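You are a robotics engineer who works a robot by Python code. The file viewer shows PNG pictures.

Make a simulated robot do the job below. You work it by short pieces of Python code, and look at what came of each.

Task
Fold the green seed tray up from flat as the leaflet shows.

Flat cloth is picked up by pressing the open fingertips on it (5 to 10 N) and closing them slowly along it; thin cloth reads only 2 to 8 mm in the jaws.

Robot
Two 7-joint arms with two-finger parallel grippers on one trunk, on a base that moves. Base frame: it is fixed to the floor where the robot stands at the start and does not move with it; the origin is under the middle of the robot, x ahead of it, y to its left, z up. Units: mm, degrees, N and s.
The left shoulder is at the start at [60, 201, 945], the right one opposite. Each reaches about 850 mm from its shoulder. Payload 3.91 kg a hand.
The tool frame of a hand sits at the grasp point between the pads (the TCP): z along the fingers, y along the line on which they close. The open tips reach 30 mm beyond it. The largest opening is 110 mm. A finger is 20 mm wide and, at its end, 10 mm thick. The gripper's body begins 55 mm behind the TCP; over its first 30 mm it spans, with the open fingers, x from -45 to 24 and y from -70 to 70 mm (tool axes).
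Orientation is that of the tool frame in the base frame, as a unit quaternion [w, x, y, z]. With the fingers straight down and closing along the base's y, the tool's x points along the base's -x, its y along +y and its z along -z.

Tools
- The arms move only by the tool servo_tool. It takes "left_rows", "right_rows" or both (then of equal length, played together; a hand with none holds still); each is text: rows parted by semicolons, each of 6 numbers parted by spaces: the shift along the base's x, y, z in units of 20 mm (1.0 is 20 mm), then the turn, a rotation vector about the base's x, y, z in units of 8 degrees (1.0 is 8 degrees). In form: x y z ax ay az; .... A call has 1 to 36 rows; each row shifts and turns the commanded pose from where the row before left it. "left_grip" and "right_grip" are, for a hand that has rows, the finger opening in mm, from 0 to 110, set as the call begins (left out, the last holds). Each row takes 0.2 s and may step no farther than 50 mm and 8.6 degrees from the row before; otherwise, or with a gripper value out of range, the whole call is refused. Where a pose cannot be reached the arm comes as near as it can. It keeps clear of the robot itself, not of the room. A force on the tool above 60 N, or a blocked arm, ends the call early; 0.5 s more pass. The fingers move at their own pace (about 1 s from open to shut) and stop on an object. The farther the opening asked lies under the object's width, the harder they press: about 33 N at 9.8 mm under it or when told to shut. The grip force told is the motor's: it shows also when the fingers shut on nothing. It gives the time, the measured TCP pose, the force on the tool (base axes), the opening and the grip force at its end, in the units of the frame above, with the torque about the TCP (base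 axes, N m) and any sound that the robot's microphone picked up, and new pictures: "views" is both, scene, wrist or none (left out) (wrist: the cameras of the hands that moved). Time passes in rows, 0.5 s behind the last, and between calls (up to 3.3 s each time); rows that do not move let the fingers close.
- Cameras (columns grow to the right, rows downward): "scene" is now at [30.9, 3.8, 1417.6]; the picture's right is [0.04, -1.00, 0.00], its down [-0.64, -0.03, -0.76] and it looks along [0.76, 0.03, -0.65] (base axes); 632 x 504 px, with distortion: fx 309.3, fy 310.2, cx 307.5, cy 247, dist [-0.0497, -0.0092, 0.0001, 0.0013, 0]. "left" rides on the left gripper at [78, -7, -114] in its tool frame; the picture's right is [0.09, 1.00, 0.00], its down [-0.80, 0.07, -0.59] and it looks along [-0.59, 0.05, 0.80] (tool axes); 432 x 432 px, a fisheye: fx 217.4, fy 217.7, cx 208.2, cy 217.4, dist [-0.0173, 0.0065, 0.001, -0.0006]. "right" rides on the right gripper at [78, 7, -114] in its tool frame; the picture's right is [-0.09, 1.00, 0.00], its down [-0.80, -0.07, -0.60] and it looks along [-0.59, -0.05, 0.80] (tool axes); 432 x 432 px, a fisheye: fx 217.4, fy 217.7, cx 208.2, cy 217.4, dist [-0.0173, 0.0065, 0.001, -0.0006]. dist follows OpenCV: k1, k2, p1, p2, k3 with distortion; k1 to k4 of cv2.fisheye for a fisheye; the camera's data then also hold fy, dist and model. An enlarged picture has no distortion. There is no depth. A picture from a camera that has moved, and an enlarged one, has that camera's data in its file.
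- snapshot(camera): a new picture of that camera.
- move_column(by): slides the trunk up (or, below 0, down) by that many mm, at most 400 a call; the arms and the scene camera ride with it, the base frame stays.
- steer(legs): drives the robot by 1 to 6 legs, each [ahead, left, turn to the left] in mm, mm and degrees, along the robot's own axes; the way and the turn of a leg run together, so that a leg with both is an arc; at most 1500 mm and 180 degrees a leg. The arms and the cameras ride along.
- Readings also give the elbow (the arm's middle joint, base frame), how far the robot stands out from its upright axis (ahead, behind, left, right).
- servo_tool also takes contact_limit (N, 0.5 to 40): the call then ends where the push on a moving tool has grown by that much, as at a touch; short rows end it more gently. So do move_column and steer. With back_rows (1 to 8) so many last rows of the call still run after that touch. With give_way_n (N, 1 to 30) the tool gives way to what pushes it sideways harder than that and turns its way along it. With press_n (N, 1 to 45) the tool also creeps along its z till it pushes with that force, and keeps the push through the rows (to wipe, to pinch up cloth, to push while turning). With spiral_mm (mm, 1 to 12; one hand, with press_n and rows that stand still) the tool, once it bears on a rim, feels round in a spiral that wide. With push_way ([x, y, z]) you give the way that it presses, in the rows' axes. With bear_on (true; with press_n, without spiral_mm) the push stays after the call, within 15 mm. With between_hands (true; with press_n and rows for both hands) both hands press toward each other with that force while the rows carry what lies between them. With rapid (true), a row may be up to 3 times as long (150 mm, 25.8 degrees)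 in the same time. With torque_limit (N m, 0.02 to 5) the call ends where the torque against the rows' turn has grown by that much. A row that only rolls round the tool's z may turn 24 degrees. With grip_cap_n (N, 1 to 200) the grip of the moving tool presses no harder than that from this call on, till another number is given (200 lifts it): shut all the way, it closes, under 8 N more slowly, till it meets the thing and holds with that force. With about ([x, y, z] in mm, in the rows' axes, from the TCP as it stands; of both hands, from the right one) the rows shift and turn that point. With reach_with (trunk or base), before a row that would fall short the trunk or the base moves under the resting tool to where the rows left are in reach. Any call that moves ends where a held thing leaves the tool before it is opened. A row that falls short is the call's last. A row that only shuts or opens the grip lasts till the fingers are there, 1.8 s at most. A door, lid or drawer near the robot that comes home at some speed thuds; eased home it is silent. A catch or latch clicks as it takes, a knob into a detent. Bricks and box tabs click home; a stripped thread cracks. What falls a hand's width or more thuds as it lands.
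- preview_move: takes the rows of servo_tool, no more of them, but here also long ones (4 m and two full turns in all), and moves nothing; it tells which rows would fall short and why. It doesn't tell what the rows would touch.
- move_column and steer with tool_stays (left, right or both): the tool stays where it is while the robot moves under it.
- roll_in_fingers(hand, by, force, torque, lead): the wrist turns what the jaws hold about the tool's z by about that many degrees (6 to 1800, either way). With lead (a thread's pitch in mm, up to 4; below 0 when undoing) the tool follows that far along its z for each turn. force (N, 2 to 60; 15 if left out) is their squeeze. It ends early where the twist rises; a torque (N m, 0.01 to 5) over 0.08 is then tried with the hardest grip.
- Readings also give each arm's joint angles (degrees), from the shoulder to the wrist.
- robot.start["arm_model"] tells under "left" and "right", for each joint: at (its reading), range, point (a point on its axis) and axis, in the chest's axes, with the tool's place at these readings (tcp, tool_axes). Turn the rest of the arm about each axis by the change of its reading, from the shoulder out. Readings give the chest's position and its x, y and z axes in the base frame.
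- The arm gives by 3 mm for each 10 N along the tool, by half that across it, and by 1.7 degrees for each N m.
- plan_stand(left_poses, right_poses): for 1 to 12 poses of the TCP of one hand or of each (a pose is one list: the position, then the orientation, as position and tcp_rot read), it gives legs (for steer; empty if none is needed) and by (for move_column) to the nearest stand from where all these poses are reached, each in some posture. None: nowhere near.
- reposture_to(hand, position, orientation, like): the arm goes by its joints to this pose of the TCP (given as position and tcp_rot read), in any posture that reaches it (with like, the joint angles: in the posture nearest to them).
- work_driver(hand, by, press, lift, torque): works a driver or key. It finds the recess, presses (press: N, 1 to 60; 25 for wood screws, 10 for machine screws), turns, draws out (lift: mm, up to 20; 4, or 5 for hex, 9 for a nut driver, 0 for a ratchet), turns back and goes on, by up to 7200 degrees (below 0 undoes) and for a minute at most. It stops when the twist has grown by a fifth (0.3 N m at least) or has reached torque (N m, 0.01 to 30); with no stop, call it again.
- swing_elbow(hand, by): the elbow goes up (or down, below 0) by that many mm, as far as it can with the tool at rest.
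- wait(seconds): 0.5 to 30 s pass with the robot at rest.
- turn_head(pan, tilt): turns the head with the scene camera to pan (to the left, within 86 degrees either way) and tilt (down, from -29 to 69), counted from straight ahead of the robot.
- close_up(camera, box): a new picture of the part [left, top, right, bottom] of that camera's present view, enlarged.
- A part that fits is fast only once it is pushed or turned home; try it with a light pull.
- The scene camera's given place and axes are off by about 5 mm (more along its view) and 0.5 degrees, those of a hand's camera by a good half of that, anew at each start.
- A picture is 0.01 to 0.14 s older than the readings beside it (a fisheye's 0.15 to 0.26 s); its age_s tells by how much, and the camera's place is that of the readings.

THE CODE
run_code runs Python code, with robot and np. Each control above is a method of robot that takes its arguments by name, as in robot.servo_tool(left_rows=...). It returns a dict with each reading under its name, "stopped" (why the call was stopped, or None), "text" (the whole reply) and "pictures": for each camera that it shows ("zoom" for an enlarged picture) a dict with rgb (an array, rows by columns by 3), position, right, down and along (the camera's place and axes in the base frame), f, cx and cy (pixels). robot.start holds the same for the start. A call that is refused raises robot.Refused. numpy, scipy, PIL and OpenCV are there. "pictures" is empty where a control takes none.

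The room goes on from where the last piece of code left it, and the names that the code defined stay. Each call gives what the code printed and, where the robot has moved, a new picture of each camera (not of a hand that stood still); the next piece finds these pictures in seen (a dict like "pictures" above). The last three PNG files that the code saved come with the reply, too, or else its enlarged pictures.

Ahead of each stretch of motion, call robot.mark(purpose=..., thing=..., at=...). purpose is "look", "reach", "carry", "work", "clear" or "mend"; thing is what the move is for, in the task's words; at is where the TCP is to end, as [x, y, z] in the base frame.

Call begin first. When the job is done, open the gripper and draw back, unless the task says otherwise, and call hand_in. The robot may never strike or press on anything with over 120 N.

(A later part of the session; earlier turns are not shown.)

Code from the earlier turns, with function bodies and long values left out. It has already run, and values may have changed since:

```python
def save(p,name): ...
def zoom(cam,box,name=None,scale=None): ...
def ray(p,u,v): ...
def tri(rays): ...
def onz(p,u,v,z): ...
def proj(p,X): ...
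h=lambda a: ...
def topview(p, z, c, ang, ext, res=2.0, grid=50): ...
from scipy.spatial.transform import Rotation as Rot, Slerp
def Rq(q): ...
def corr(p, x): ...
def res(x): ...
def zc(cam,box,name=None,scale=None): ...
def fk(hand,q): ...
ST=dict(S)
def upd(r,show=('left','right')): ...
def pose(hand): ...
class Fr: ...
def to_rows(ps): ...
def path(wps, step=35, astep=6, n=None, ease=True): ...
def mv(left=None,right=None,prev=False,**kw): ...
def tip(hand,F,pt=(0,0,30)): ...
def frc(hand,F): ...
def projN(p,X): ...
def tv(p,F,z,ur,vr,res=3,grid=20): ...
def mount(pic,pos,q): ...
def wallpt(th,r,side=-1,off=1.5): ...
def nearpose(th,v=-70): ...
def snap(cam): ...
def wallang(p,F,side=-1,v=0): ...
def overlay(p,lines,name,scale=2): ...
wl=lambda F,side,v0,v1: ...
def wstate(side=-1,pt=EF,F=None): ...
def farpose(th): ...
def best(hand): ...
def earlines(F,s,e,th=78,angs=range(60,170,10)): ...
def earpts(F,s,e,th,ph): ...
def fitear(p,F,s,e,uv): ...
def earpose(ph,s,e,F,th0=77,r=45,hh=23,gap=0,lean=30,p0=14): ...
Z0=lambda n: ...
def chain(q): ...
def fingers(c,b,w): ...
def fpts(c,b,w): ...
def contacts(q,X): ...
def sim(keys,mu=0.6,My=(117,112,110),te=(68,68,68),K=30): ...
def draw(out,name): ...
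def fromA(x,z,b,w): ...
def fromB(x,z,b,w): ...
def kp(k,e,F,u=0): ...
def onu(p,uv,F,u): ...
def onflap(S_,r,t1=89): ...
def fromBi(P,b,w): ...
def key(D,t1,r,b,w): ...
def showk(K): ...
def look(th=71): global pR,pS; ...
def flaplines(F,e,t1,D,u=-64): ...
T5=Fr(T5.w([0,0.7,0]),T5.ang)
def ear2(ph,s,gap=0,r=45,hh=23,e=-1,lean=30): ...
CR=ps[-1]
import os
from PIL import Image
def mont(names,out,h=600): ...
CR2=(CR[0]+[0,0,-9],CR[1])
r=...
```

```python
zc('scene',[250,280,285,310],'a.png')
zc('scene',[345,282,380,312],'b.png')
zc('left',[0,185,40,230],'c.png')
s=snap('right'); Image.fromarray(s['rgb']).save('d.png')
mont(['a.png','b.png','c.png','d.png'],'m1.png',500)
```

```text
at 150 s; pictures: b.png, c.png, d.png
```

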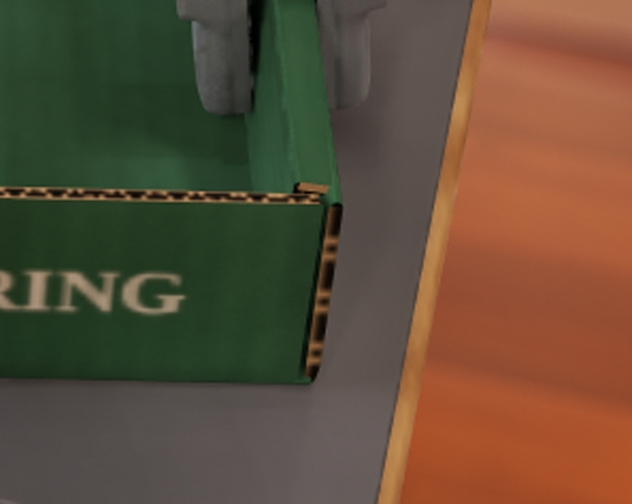

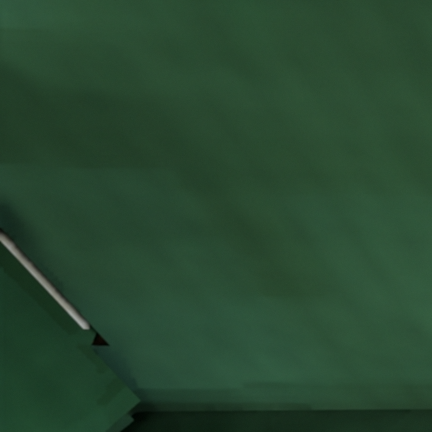

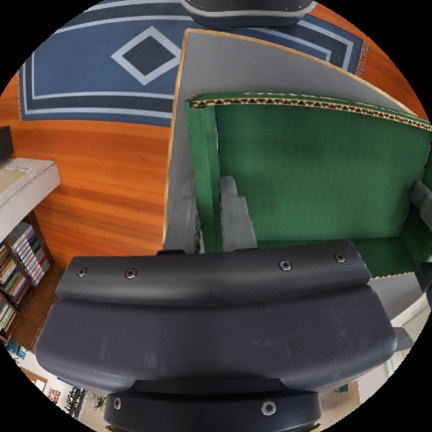

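View /workdir/runs/start0/m1.png

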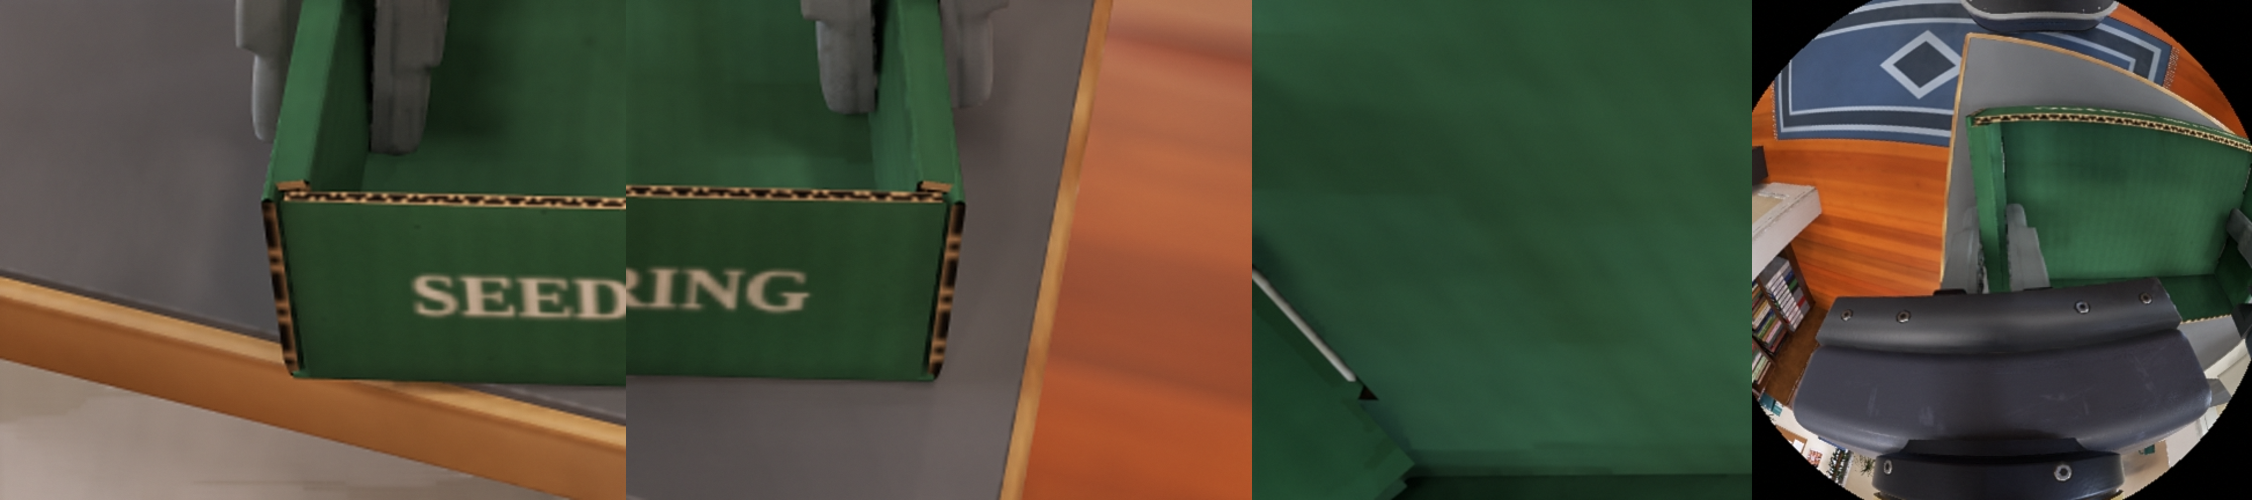

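```python
zc('left',[0,170,60,230],'a.png')
zc('right',[372,170,432,260],'b.png')
zc('left',[170,85,250,165],'c.png')
zc('right',[180,90,260,170],'d.png')
mont(['a.png','b.png','c.png','d.png'],'z1.png',500)
for n in 'abcd': os.remove(n+'.png')
```

```text
at 150 s; pictures: z1.png
```

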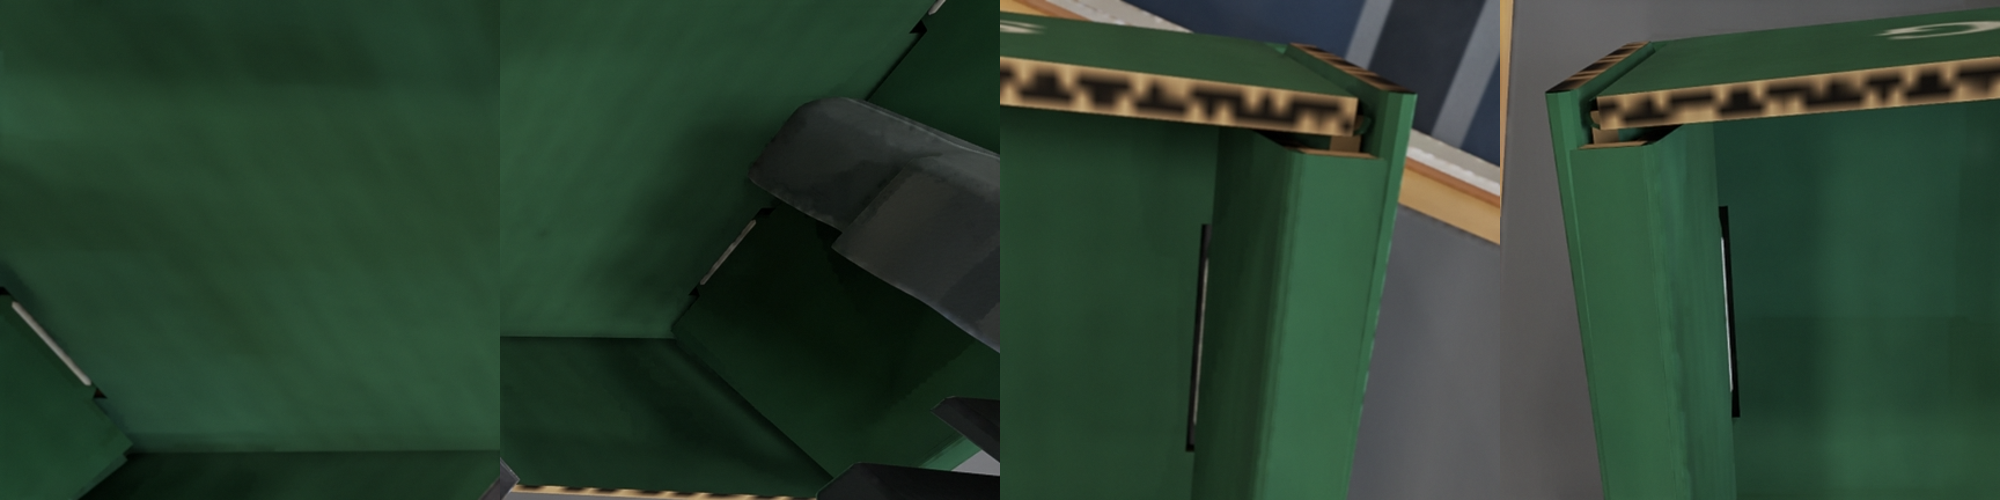

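```python
print([k for k in ST])
print(ST['text'])
PL=pose('left');PR=pose('right')
D=np.array([115,10,0.])
def carry(P,pre):
    p,r=P
    return path([(p,r),(p+[0,0,pre+3],r),(p+D*0.2+[0,0,pre+12],r),(p+D*0.8+[0,0,pre+12],r),(p+D+[0,0,pre+3],r),(p+D+[0,0,pre-1],r)],n=12)
LW=carry(PL,6.5);RW=carry(PR,8.3)
mv(left=LW,right=RW,prev=True)
print(np.round([w[0]-PR[0] for w in RW],1))
```

```text
['stopped', 'text', 'time', 'left_position', 'left_tcp_rot', 'left_ft_force', 'left_ft_torque', 'left_gripper_width', 'left_gripper_force', 'left_joint angles', 'left_elbow', 'right_position', 'right_tcp_rot', 'right_ft_force', 'right_ft_torque', 'right_gripper_width', 'right_gripper_force', 'right_joint angles', 'right_elbow', 'trunk travel left (down, up)', 'robot x, y, heading', 'stands out', 'chest position', 'chest axes', 'head pan, tilt', 'pictures', 'arm_model', "left joints allow a turn about the tool's z of", 'stopped in row 7 (left hand)', 'left_still pressing with', 'left_mean force', 'right_mean force', "right joints allow a turn about the tool's z of", 'stopped in row 9 (right hand)', 'right_still pressing with', 'heard']
time: 150.0
left_position: [547.0, 110.7, 893.6]
left_tcp_rot: [0.002, 0.0, 0.998, 0.056]
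left_ft_force: [1.0, 0.4, 18.9]
left_still pressing with: 18
left_ft_torque: [-0.5, -0.05, -0.03]
left_gripper_width: 14.0
left_gripper_force: 5.2
left_joint angles: [-21.6, 47.8, -8.9, 68.5, -19.4, 73.2, 22.5]
left_elbow: [290.5, 192.3, 1189.5]
right_position: [541.3, -96.6, 908.7]
right_tcp_rot: [0.001, 0.007, 0.998, -0.058]
right_ft_force: [-1.7, 1.0, 19.2]
right_ft_torque: [0.47, 0.03, 0.07]
right_gripper_width: 12.6
right_gripper_force: 14.2
right_joint angles: [-28.6, 48.5, -17.8, 67.1, -12.6, 74.8, 20.8]
right_elbow: [282.5, -163.6, 1199.6]
right joints allow a turn about the tool's z of: [190.0, -210.0]
trunk travel left (down, up): [-390.0, 200.0]
robot x, y, heading: [-0.1, 2.2, -0.1]
stands out: [595.0, 292.0, 293.0, 296.0]
chest position: [-18.3, 0.3, 947.7]
chest axes: [[0.9998, 0.0, 0.0196], [0.0, 1.0, -0.0002], [-0.0196, 0.0002, 0.9998]]
head pan, tilt: [2.5, 41.3]
heard: click, click
every row is in reach
[[  0.    0.    0. ]
 [  0.    0.    4.7]
 [  0.5   0.   12.8]
 [ 12.8   1.1  18.8]
 [ 27.3   2.4  20.3]
 [ 40.4   3.5  20.3]
 [ 53.8   4.7  20.3]
 [ 67.3   5.8  20.3]
 [ 80.6   7.   20.3]
 [ 93.6   8.1  20.3]
 [109.1   9.5  16.6]
 [115.   10.   11.3]
 [115.   10.    7.3]]
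at 150 s; pictures: scene
```

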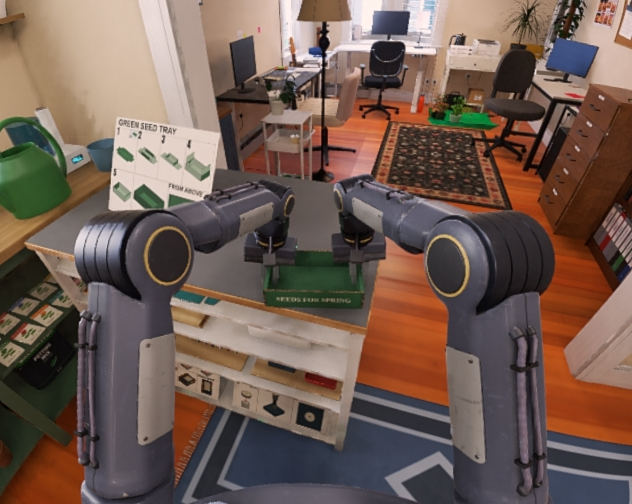

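```python
D=np.array([122,2,0.])
LW=carry(PL,6.0);RW=carry(PR,8.3)
up=lambda W:W+[(W[-1][0]+[0,0,h],W[-1][1]) for h in (25,50,75)]
mv(left=up(LW),right=up(RW),prev=True)
```

```text
left hand would fall short: row 15 (row 15: joint 4 at its end (1 is at the shoulder); short by 22.0 mm and 0.0 degrees; the last pose is in reach with the trunk moved by 50.0 mm; with reach_with the robot looks for a place from which the rows are in reach)
right hand would fall short: row 14, 15 (row 14: joint 4 at its end (1 is at the shoulder); short by 21.0 mm and 0.0 degrees; the last pose is in reach with the trunk moved by 50.0 mm; with reach_with the robot looks for a place from which the rows are in reach)
at 150 s; pictures: scene
```

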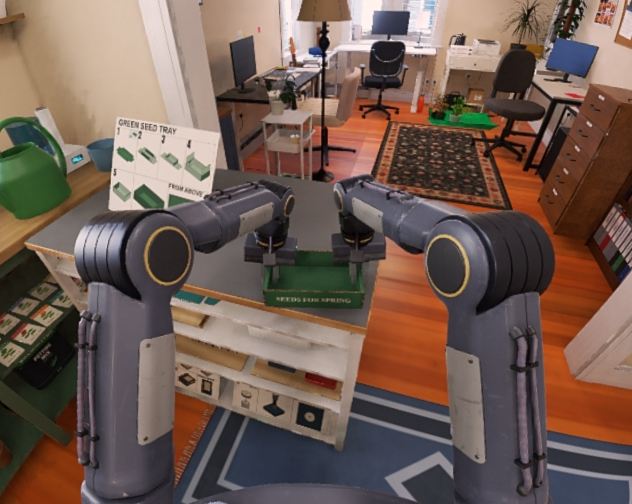

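```python
am=robot.start['arm_model']['left']
print(am if not isinstance(am,dict) else {k:(v if k!='joints' else [j['range'] for j in v]) for k,v in am.items()})
C0=np.array([543,9,0.])
def carry2(P,pre,D,ang,n=12):
    p,r=P
    def at(f,h):
        Rz=Rot.from_euler('z',ang*f,degrees=True)
        return (C0+D*f+Rz.apply(p-C0)+[0,0,h],Rz*r)
    fs=[0,0,0.01,0.08,0.2,0.35,0.5,0.65,0.8,0.92,0.99,1,1]
    hs=[0,pre*0.7,pre+4,pre+9,pre+11,pre+11,pre+11,pre+11,pre+10,pre+8,pre+5,pre+1.5,pre-1]
    return [at(f,h) for f,h in zip(fs,hs)]
D=np.array([118,0,0.]);ANG=-6
LW=carry2(PL,6.0,D,ANG);RW=carry2(PR,8.3,D,ANG)
ub=Rot.from_euler('z',ANG-0.75,degrees=True).apply([-1,0,0])
up=lambda W:W+[(W[-1][0]+[0,0,h]+ub*b,W[-1][1]) for h,b in ((20,8),(40,17),(60,26),(80,40),(100,80))]
mv(left=up(LW),right=up(RW),prev=True)
```

```text
{'at': [-21.9, 16.42, 2.17, 57.5, -20.31, 114.08, 17.15], 'range': [[-129.0, 129.0], [-84.0, 118.0], [-147.0, 147.0], [2.0, 152.0], [-164.0, 164.0], [-115.0, 115.0], [-172.0, 172.0]], 'point': [[74.5, 146.2, -155.2], [77.2, 201.4, -4.0], [105.6, 224.7, 90.5], [171.7, 279.1, 311.1], [260.1, 252.2, 348.7], [448.1, 195.0, 428.7], [445.7, 195.1, 358.8]], 'axis': [[0.0172, 0.3429, 0.9392], [0.3672, 0.8716, -0.3249], [-0.2794, -0.2298, -0.9323], [0.4004, 0.8546, -0.3307], [-0.8862, 0.2693, -0.3771], [0.2946, 0.9556, -0.0098], [0.0349, -0.0005, 0.9994]], 'slides': [False, False, False, False, False, False, False], 'tcp': [441.0, 195.1, 223.9], 'tool_axes': [[-0.9994, -0.0001, 0.0349], [-0.0001, 1.0, 0.0005], [-0.0349, 0.0005, -0.9994]]}
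every row is in reach
at 150 s; pictures: scene
```

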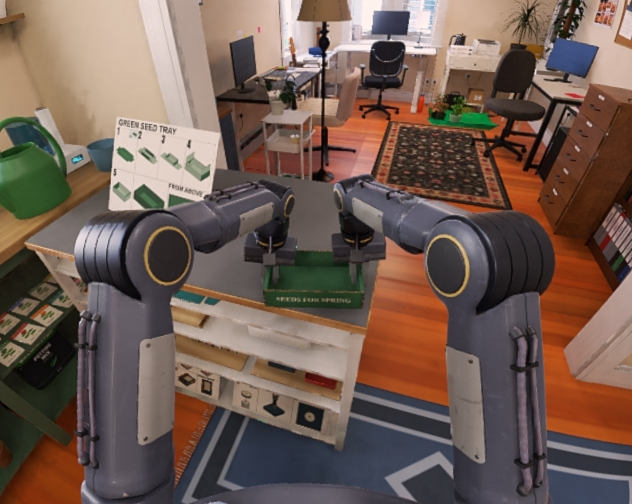

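```python
D=np.array([100,10,0.]);ANG=0
LW=carry2(PL,6.0,D,ANG);RW=carry2(PR,8.3,D,ANG)
robot.mark(purpose='carry',thing='green seed tray',at=[float(x) for x in PR[0]+D])
r=mv(left=LW,right=RW)
print(ST['left_joint angles'],ST['right_joint angles'])
zc('right',[150,60,290,200],'a.png')
zc('left',[130,60,270,200],'b.png')
zc('scene',[250,200,400,300],'c.png')
mont(['a.png','b.png','c.png'],'z1.png')
for n in 'abc': os.remove(n+'.png')
```

```text
t 153.4 stopped: None ["left joints allow a turn about the tool's z of: [190.0, -170.0]", "right joints allow a turn about the tool's z of: [160.0, -190.0]"]
  left [647.1, 121.7, 894.1] F [0.4, -0.3, 6.6] T [-0.3, 0.08, -0.05] w 14.6 4.7
  right [641.6, -85.8, 908.0] F [-1.3, -0.9, 1.3] T [0.48, 0.08, 0.19] w 12.2 14.5
[-15.7, 67.3, -8.5, 29.6, -18.4, 89.7, 13.2] [-19.9, 70.7, -15.9, 23.0, -10.6, 94.6, 14.3]
at 153 s; pictures: scene, right, left, z1.png
```

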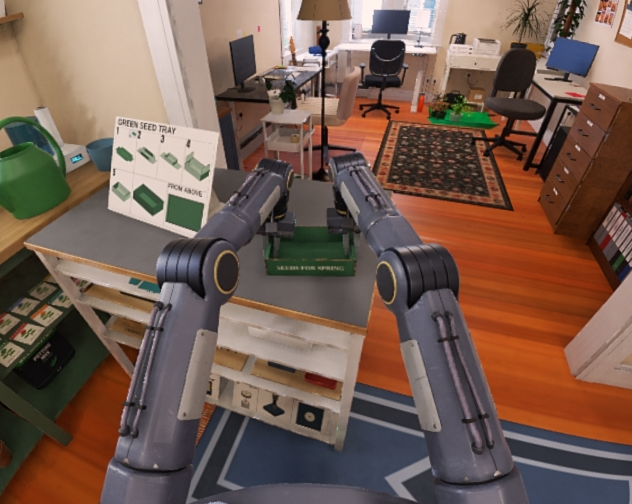

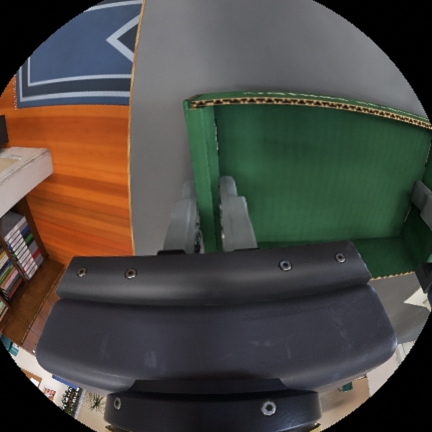

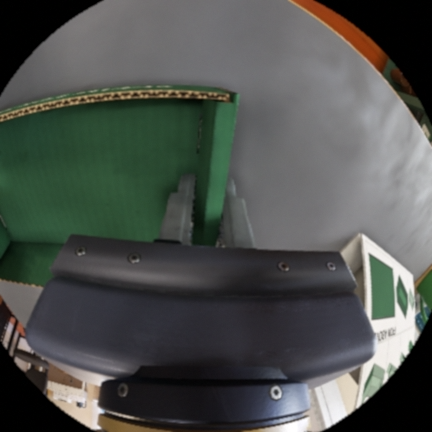

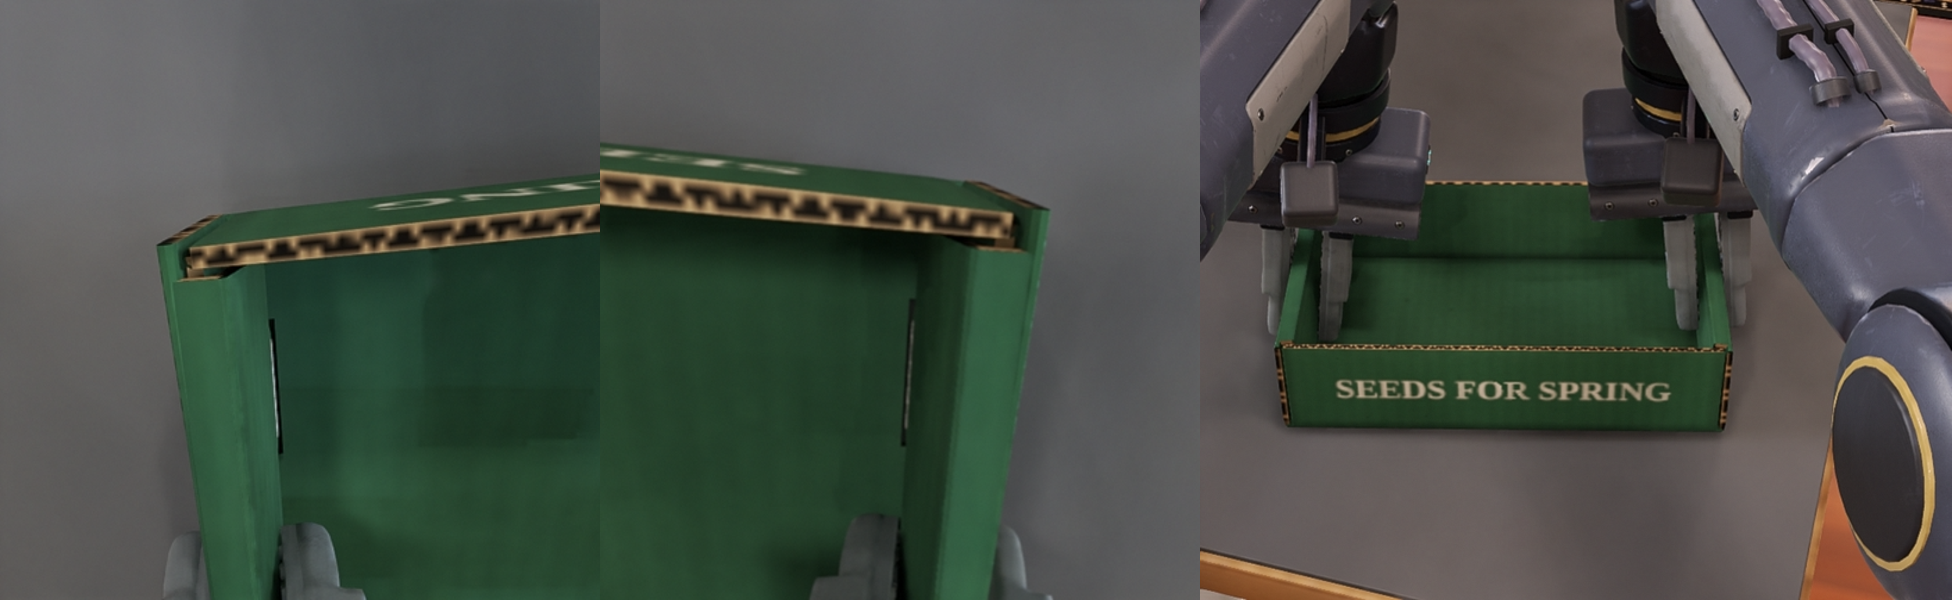

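```python
robot.mark(purpose='clear',thing='green seed tray',at=[560.,-160.,1040.])
r=upd(robot.servo_tool(left_rows='0 0 0.1 0 0 0; 0 0 0.05 0 0 0; 0 0 0.05 0 0 0',right_rows=Z0(3),left_grip=45,right_grip=45))
zc('right',[150,60,290,200],'a.png')
zc('left',[130,60,270,200],'b.png')
zc('left',[0,130,110,280],'c.png')
zc('right',[332,130,432,280],'d.png')
mont(['a.png','b.png','c.png','d.png'],'z1.png',500)
for n in 'abcd': os.remove(n+'.png')
```

```text
t 155.1 stopped: None ["left joints allow a turn about the tool's z of: [190.0, -170.0]", "right joints allow a turn about the tool's z of: [160.0, -190.0]"]
  left [647.4, 123.2, 895.7] F [-0.9, 1.5, 2.9] T [-0.06, 0.01, -0.01] w 44.7 0.0
  right [641.5, -85.5, 907.3] F [-0.5, 0.0, -0.5] T [-0.06, -0.01, 0.0] w 44.7 0.1
at 155 s; pictures: scene, right, left, z1.png
```

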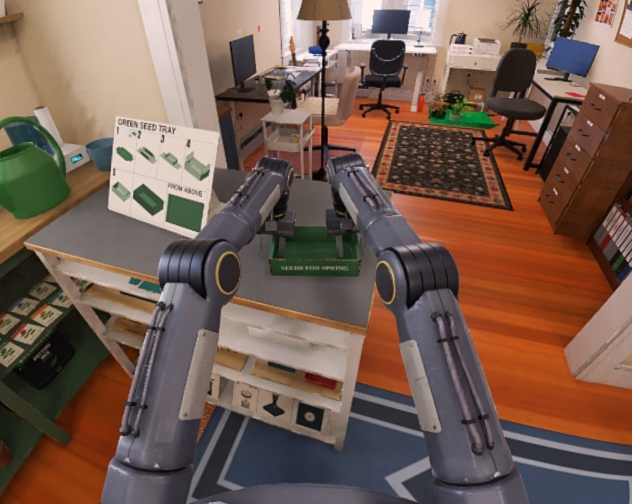

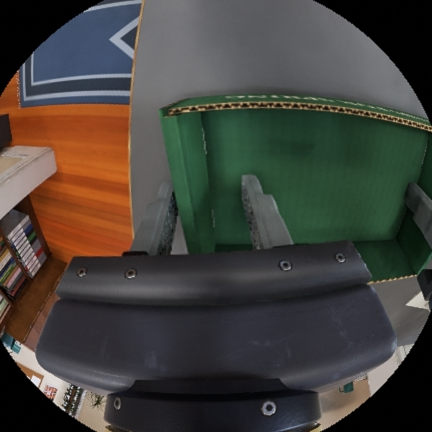

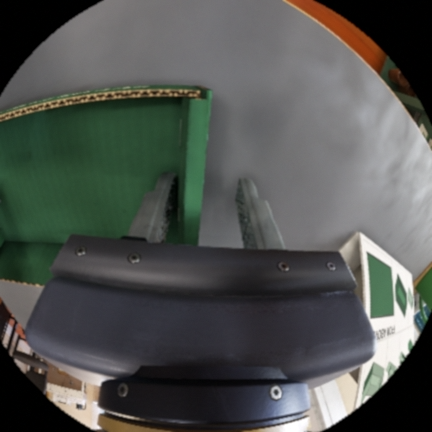

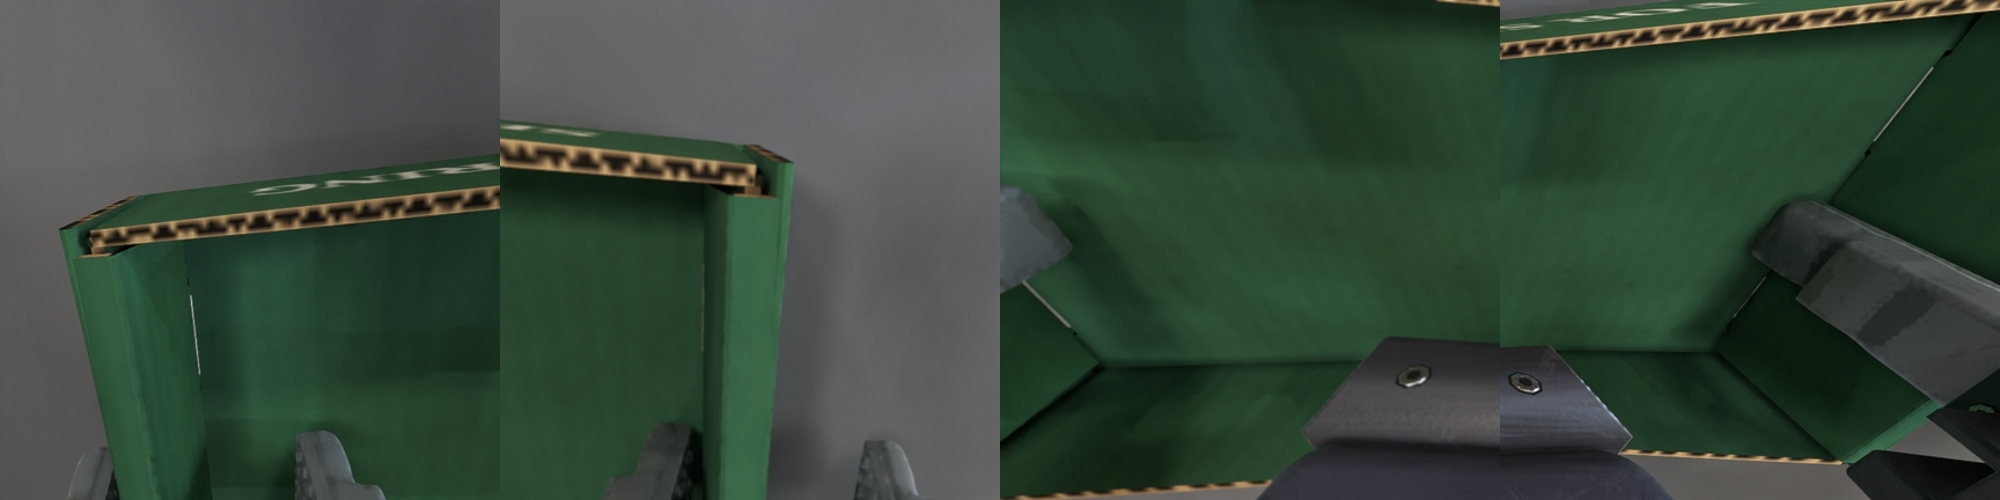

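```python
PL=pose('left');PR=pose('right')
def out(P,side,ztop):
    p,r=P
    offs=[(0,0,0),(0,0,6),(-2,-3,18),(-7,-6,38),(-15,-6,60),(-27,-3+side*3,82),(-45,side*18,102),(-65,side*38,117),(-82,side*56,127),(-92,side*67,132),(-95,side*70,134)]
    return [(p+np.array(o),r) for o in offs]
LW=out(PL,1,0);RW=out(PR,-1,0)
mv(left=LW,right=RW,prev=True)
pv=robot.preview_move(left_rows=to_rows(LW),right_rows=to_rows(RW))['text']
if 'every row is in reach' in pv:
    robot.mark(purpose='clear',thing='green seed tray',at=[float(x) for x in RW[-1][0]])
    r=mv(left=LW,right=RW)
    zc('scene',[250,205,380,295],'c1.png')
```

```text
every row is in reach
t 158.2 stopped: None ["left joints allow a turn about the tool's z of: [190.0, -190.0]", "right joints allow a turn about the tool's z of: [180.0, -200.0]"]
  left [550.0, 191.9, 1029.1] F [0.1, 0.7, 0.5] T [0.02, 0.02, -0.02] w 44.8 0.1
  right [547.6, -155.1, 1041.3] F [-0.6, -0.1, -0.8] T [0.01, 0.02, -0.03] w 44.7 0.1
at 158 s; pictures: scene, right, left, c1.png
```

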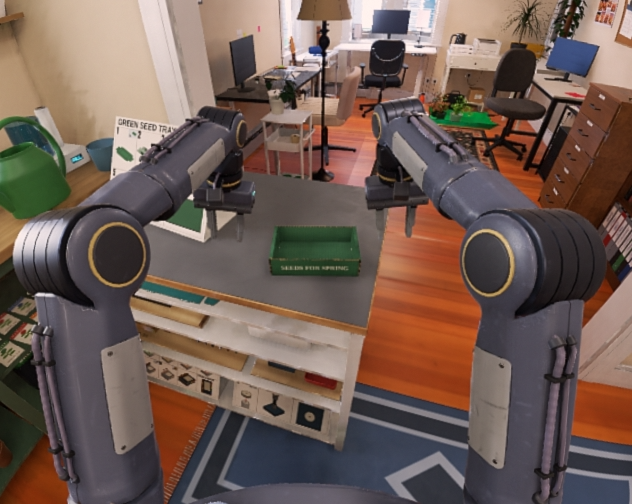

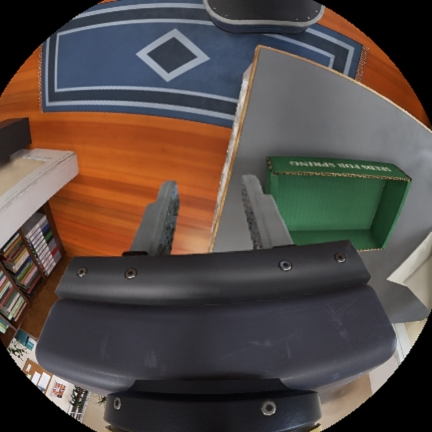

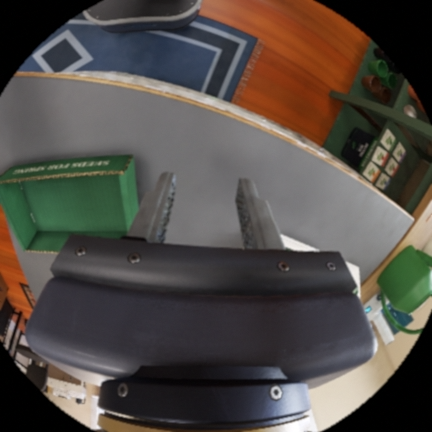

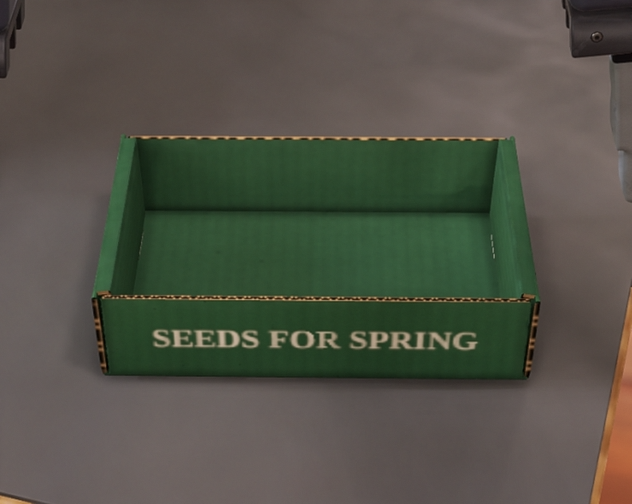

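```python
r=upd(robot.wait(seconds=3))
zc('left',[0,165,90,255],'a.png')
zc('right',[335,165,425,255],'b.png')
zc('scene',[262,215,370,285],'c.png')
mont(['a.png','b.png','c.png'],'z1.png',620)
for n in 'abc': os.remove(n+'.png')
s0=robot.start['pictures']['scene']['rgb']; Image.fromarray(s0).save('s0.png')
```

```text
t 161.2 stopped: None []
  left [549.9, 191.6, 1027.6] F [0.1, -0.2, 0.1] T [-0.04, -0.01, -0.02] w 44.8 0.1
  right [547.7, -155.2, 1041.4] F [0.3, 0.0, 0.0] T [-0.01, 0.0, -0.02] w 44.7 0.0
at 161 s; pictures: scene, s0.png
```

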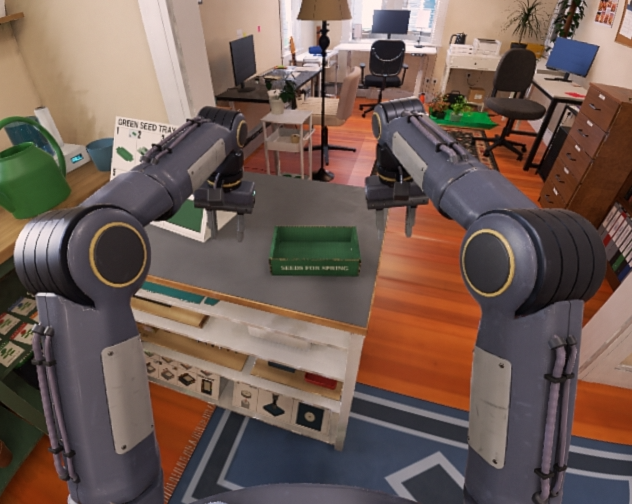

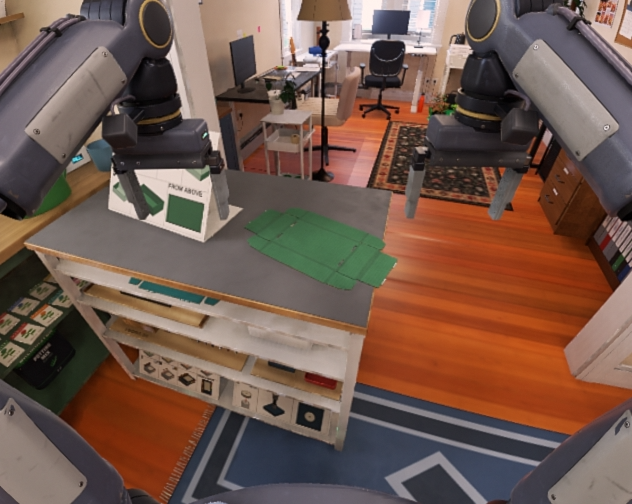

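View /workdir/runs/start0/z1.png

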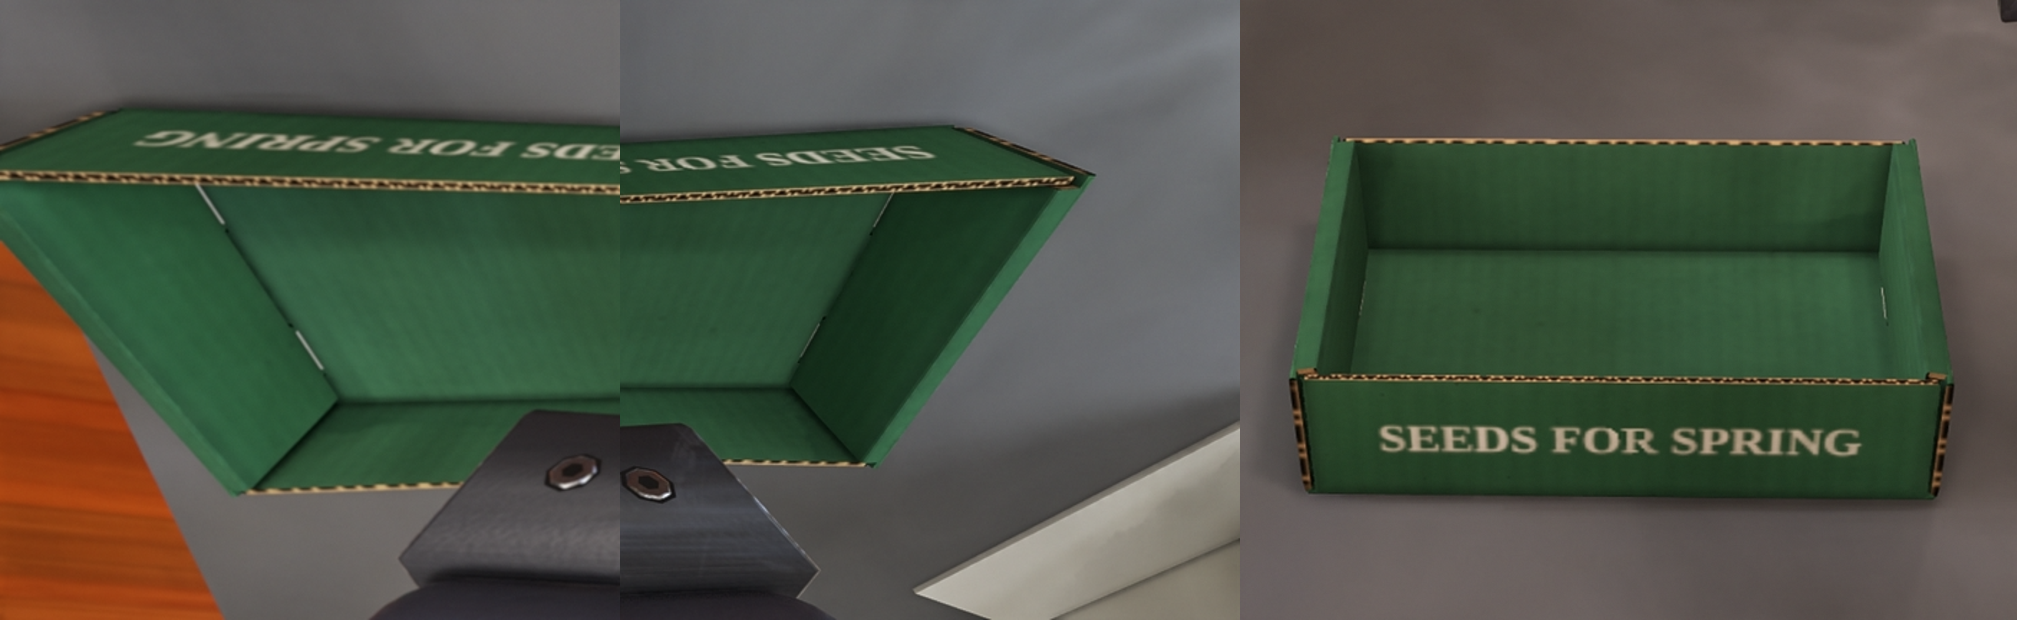

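Request:
hand_in()

```text
Handed in.
```

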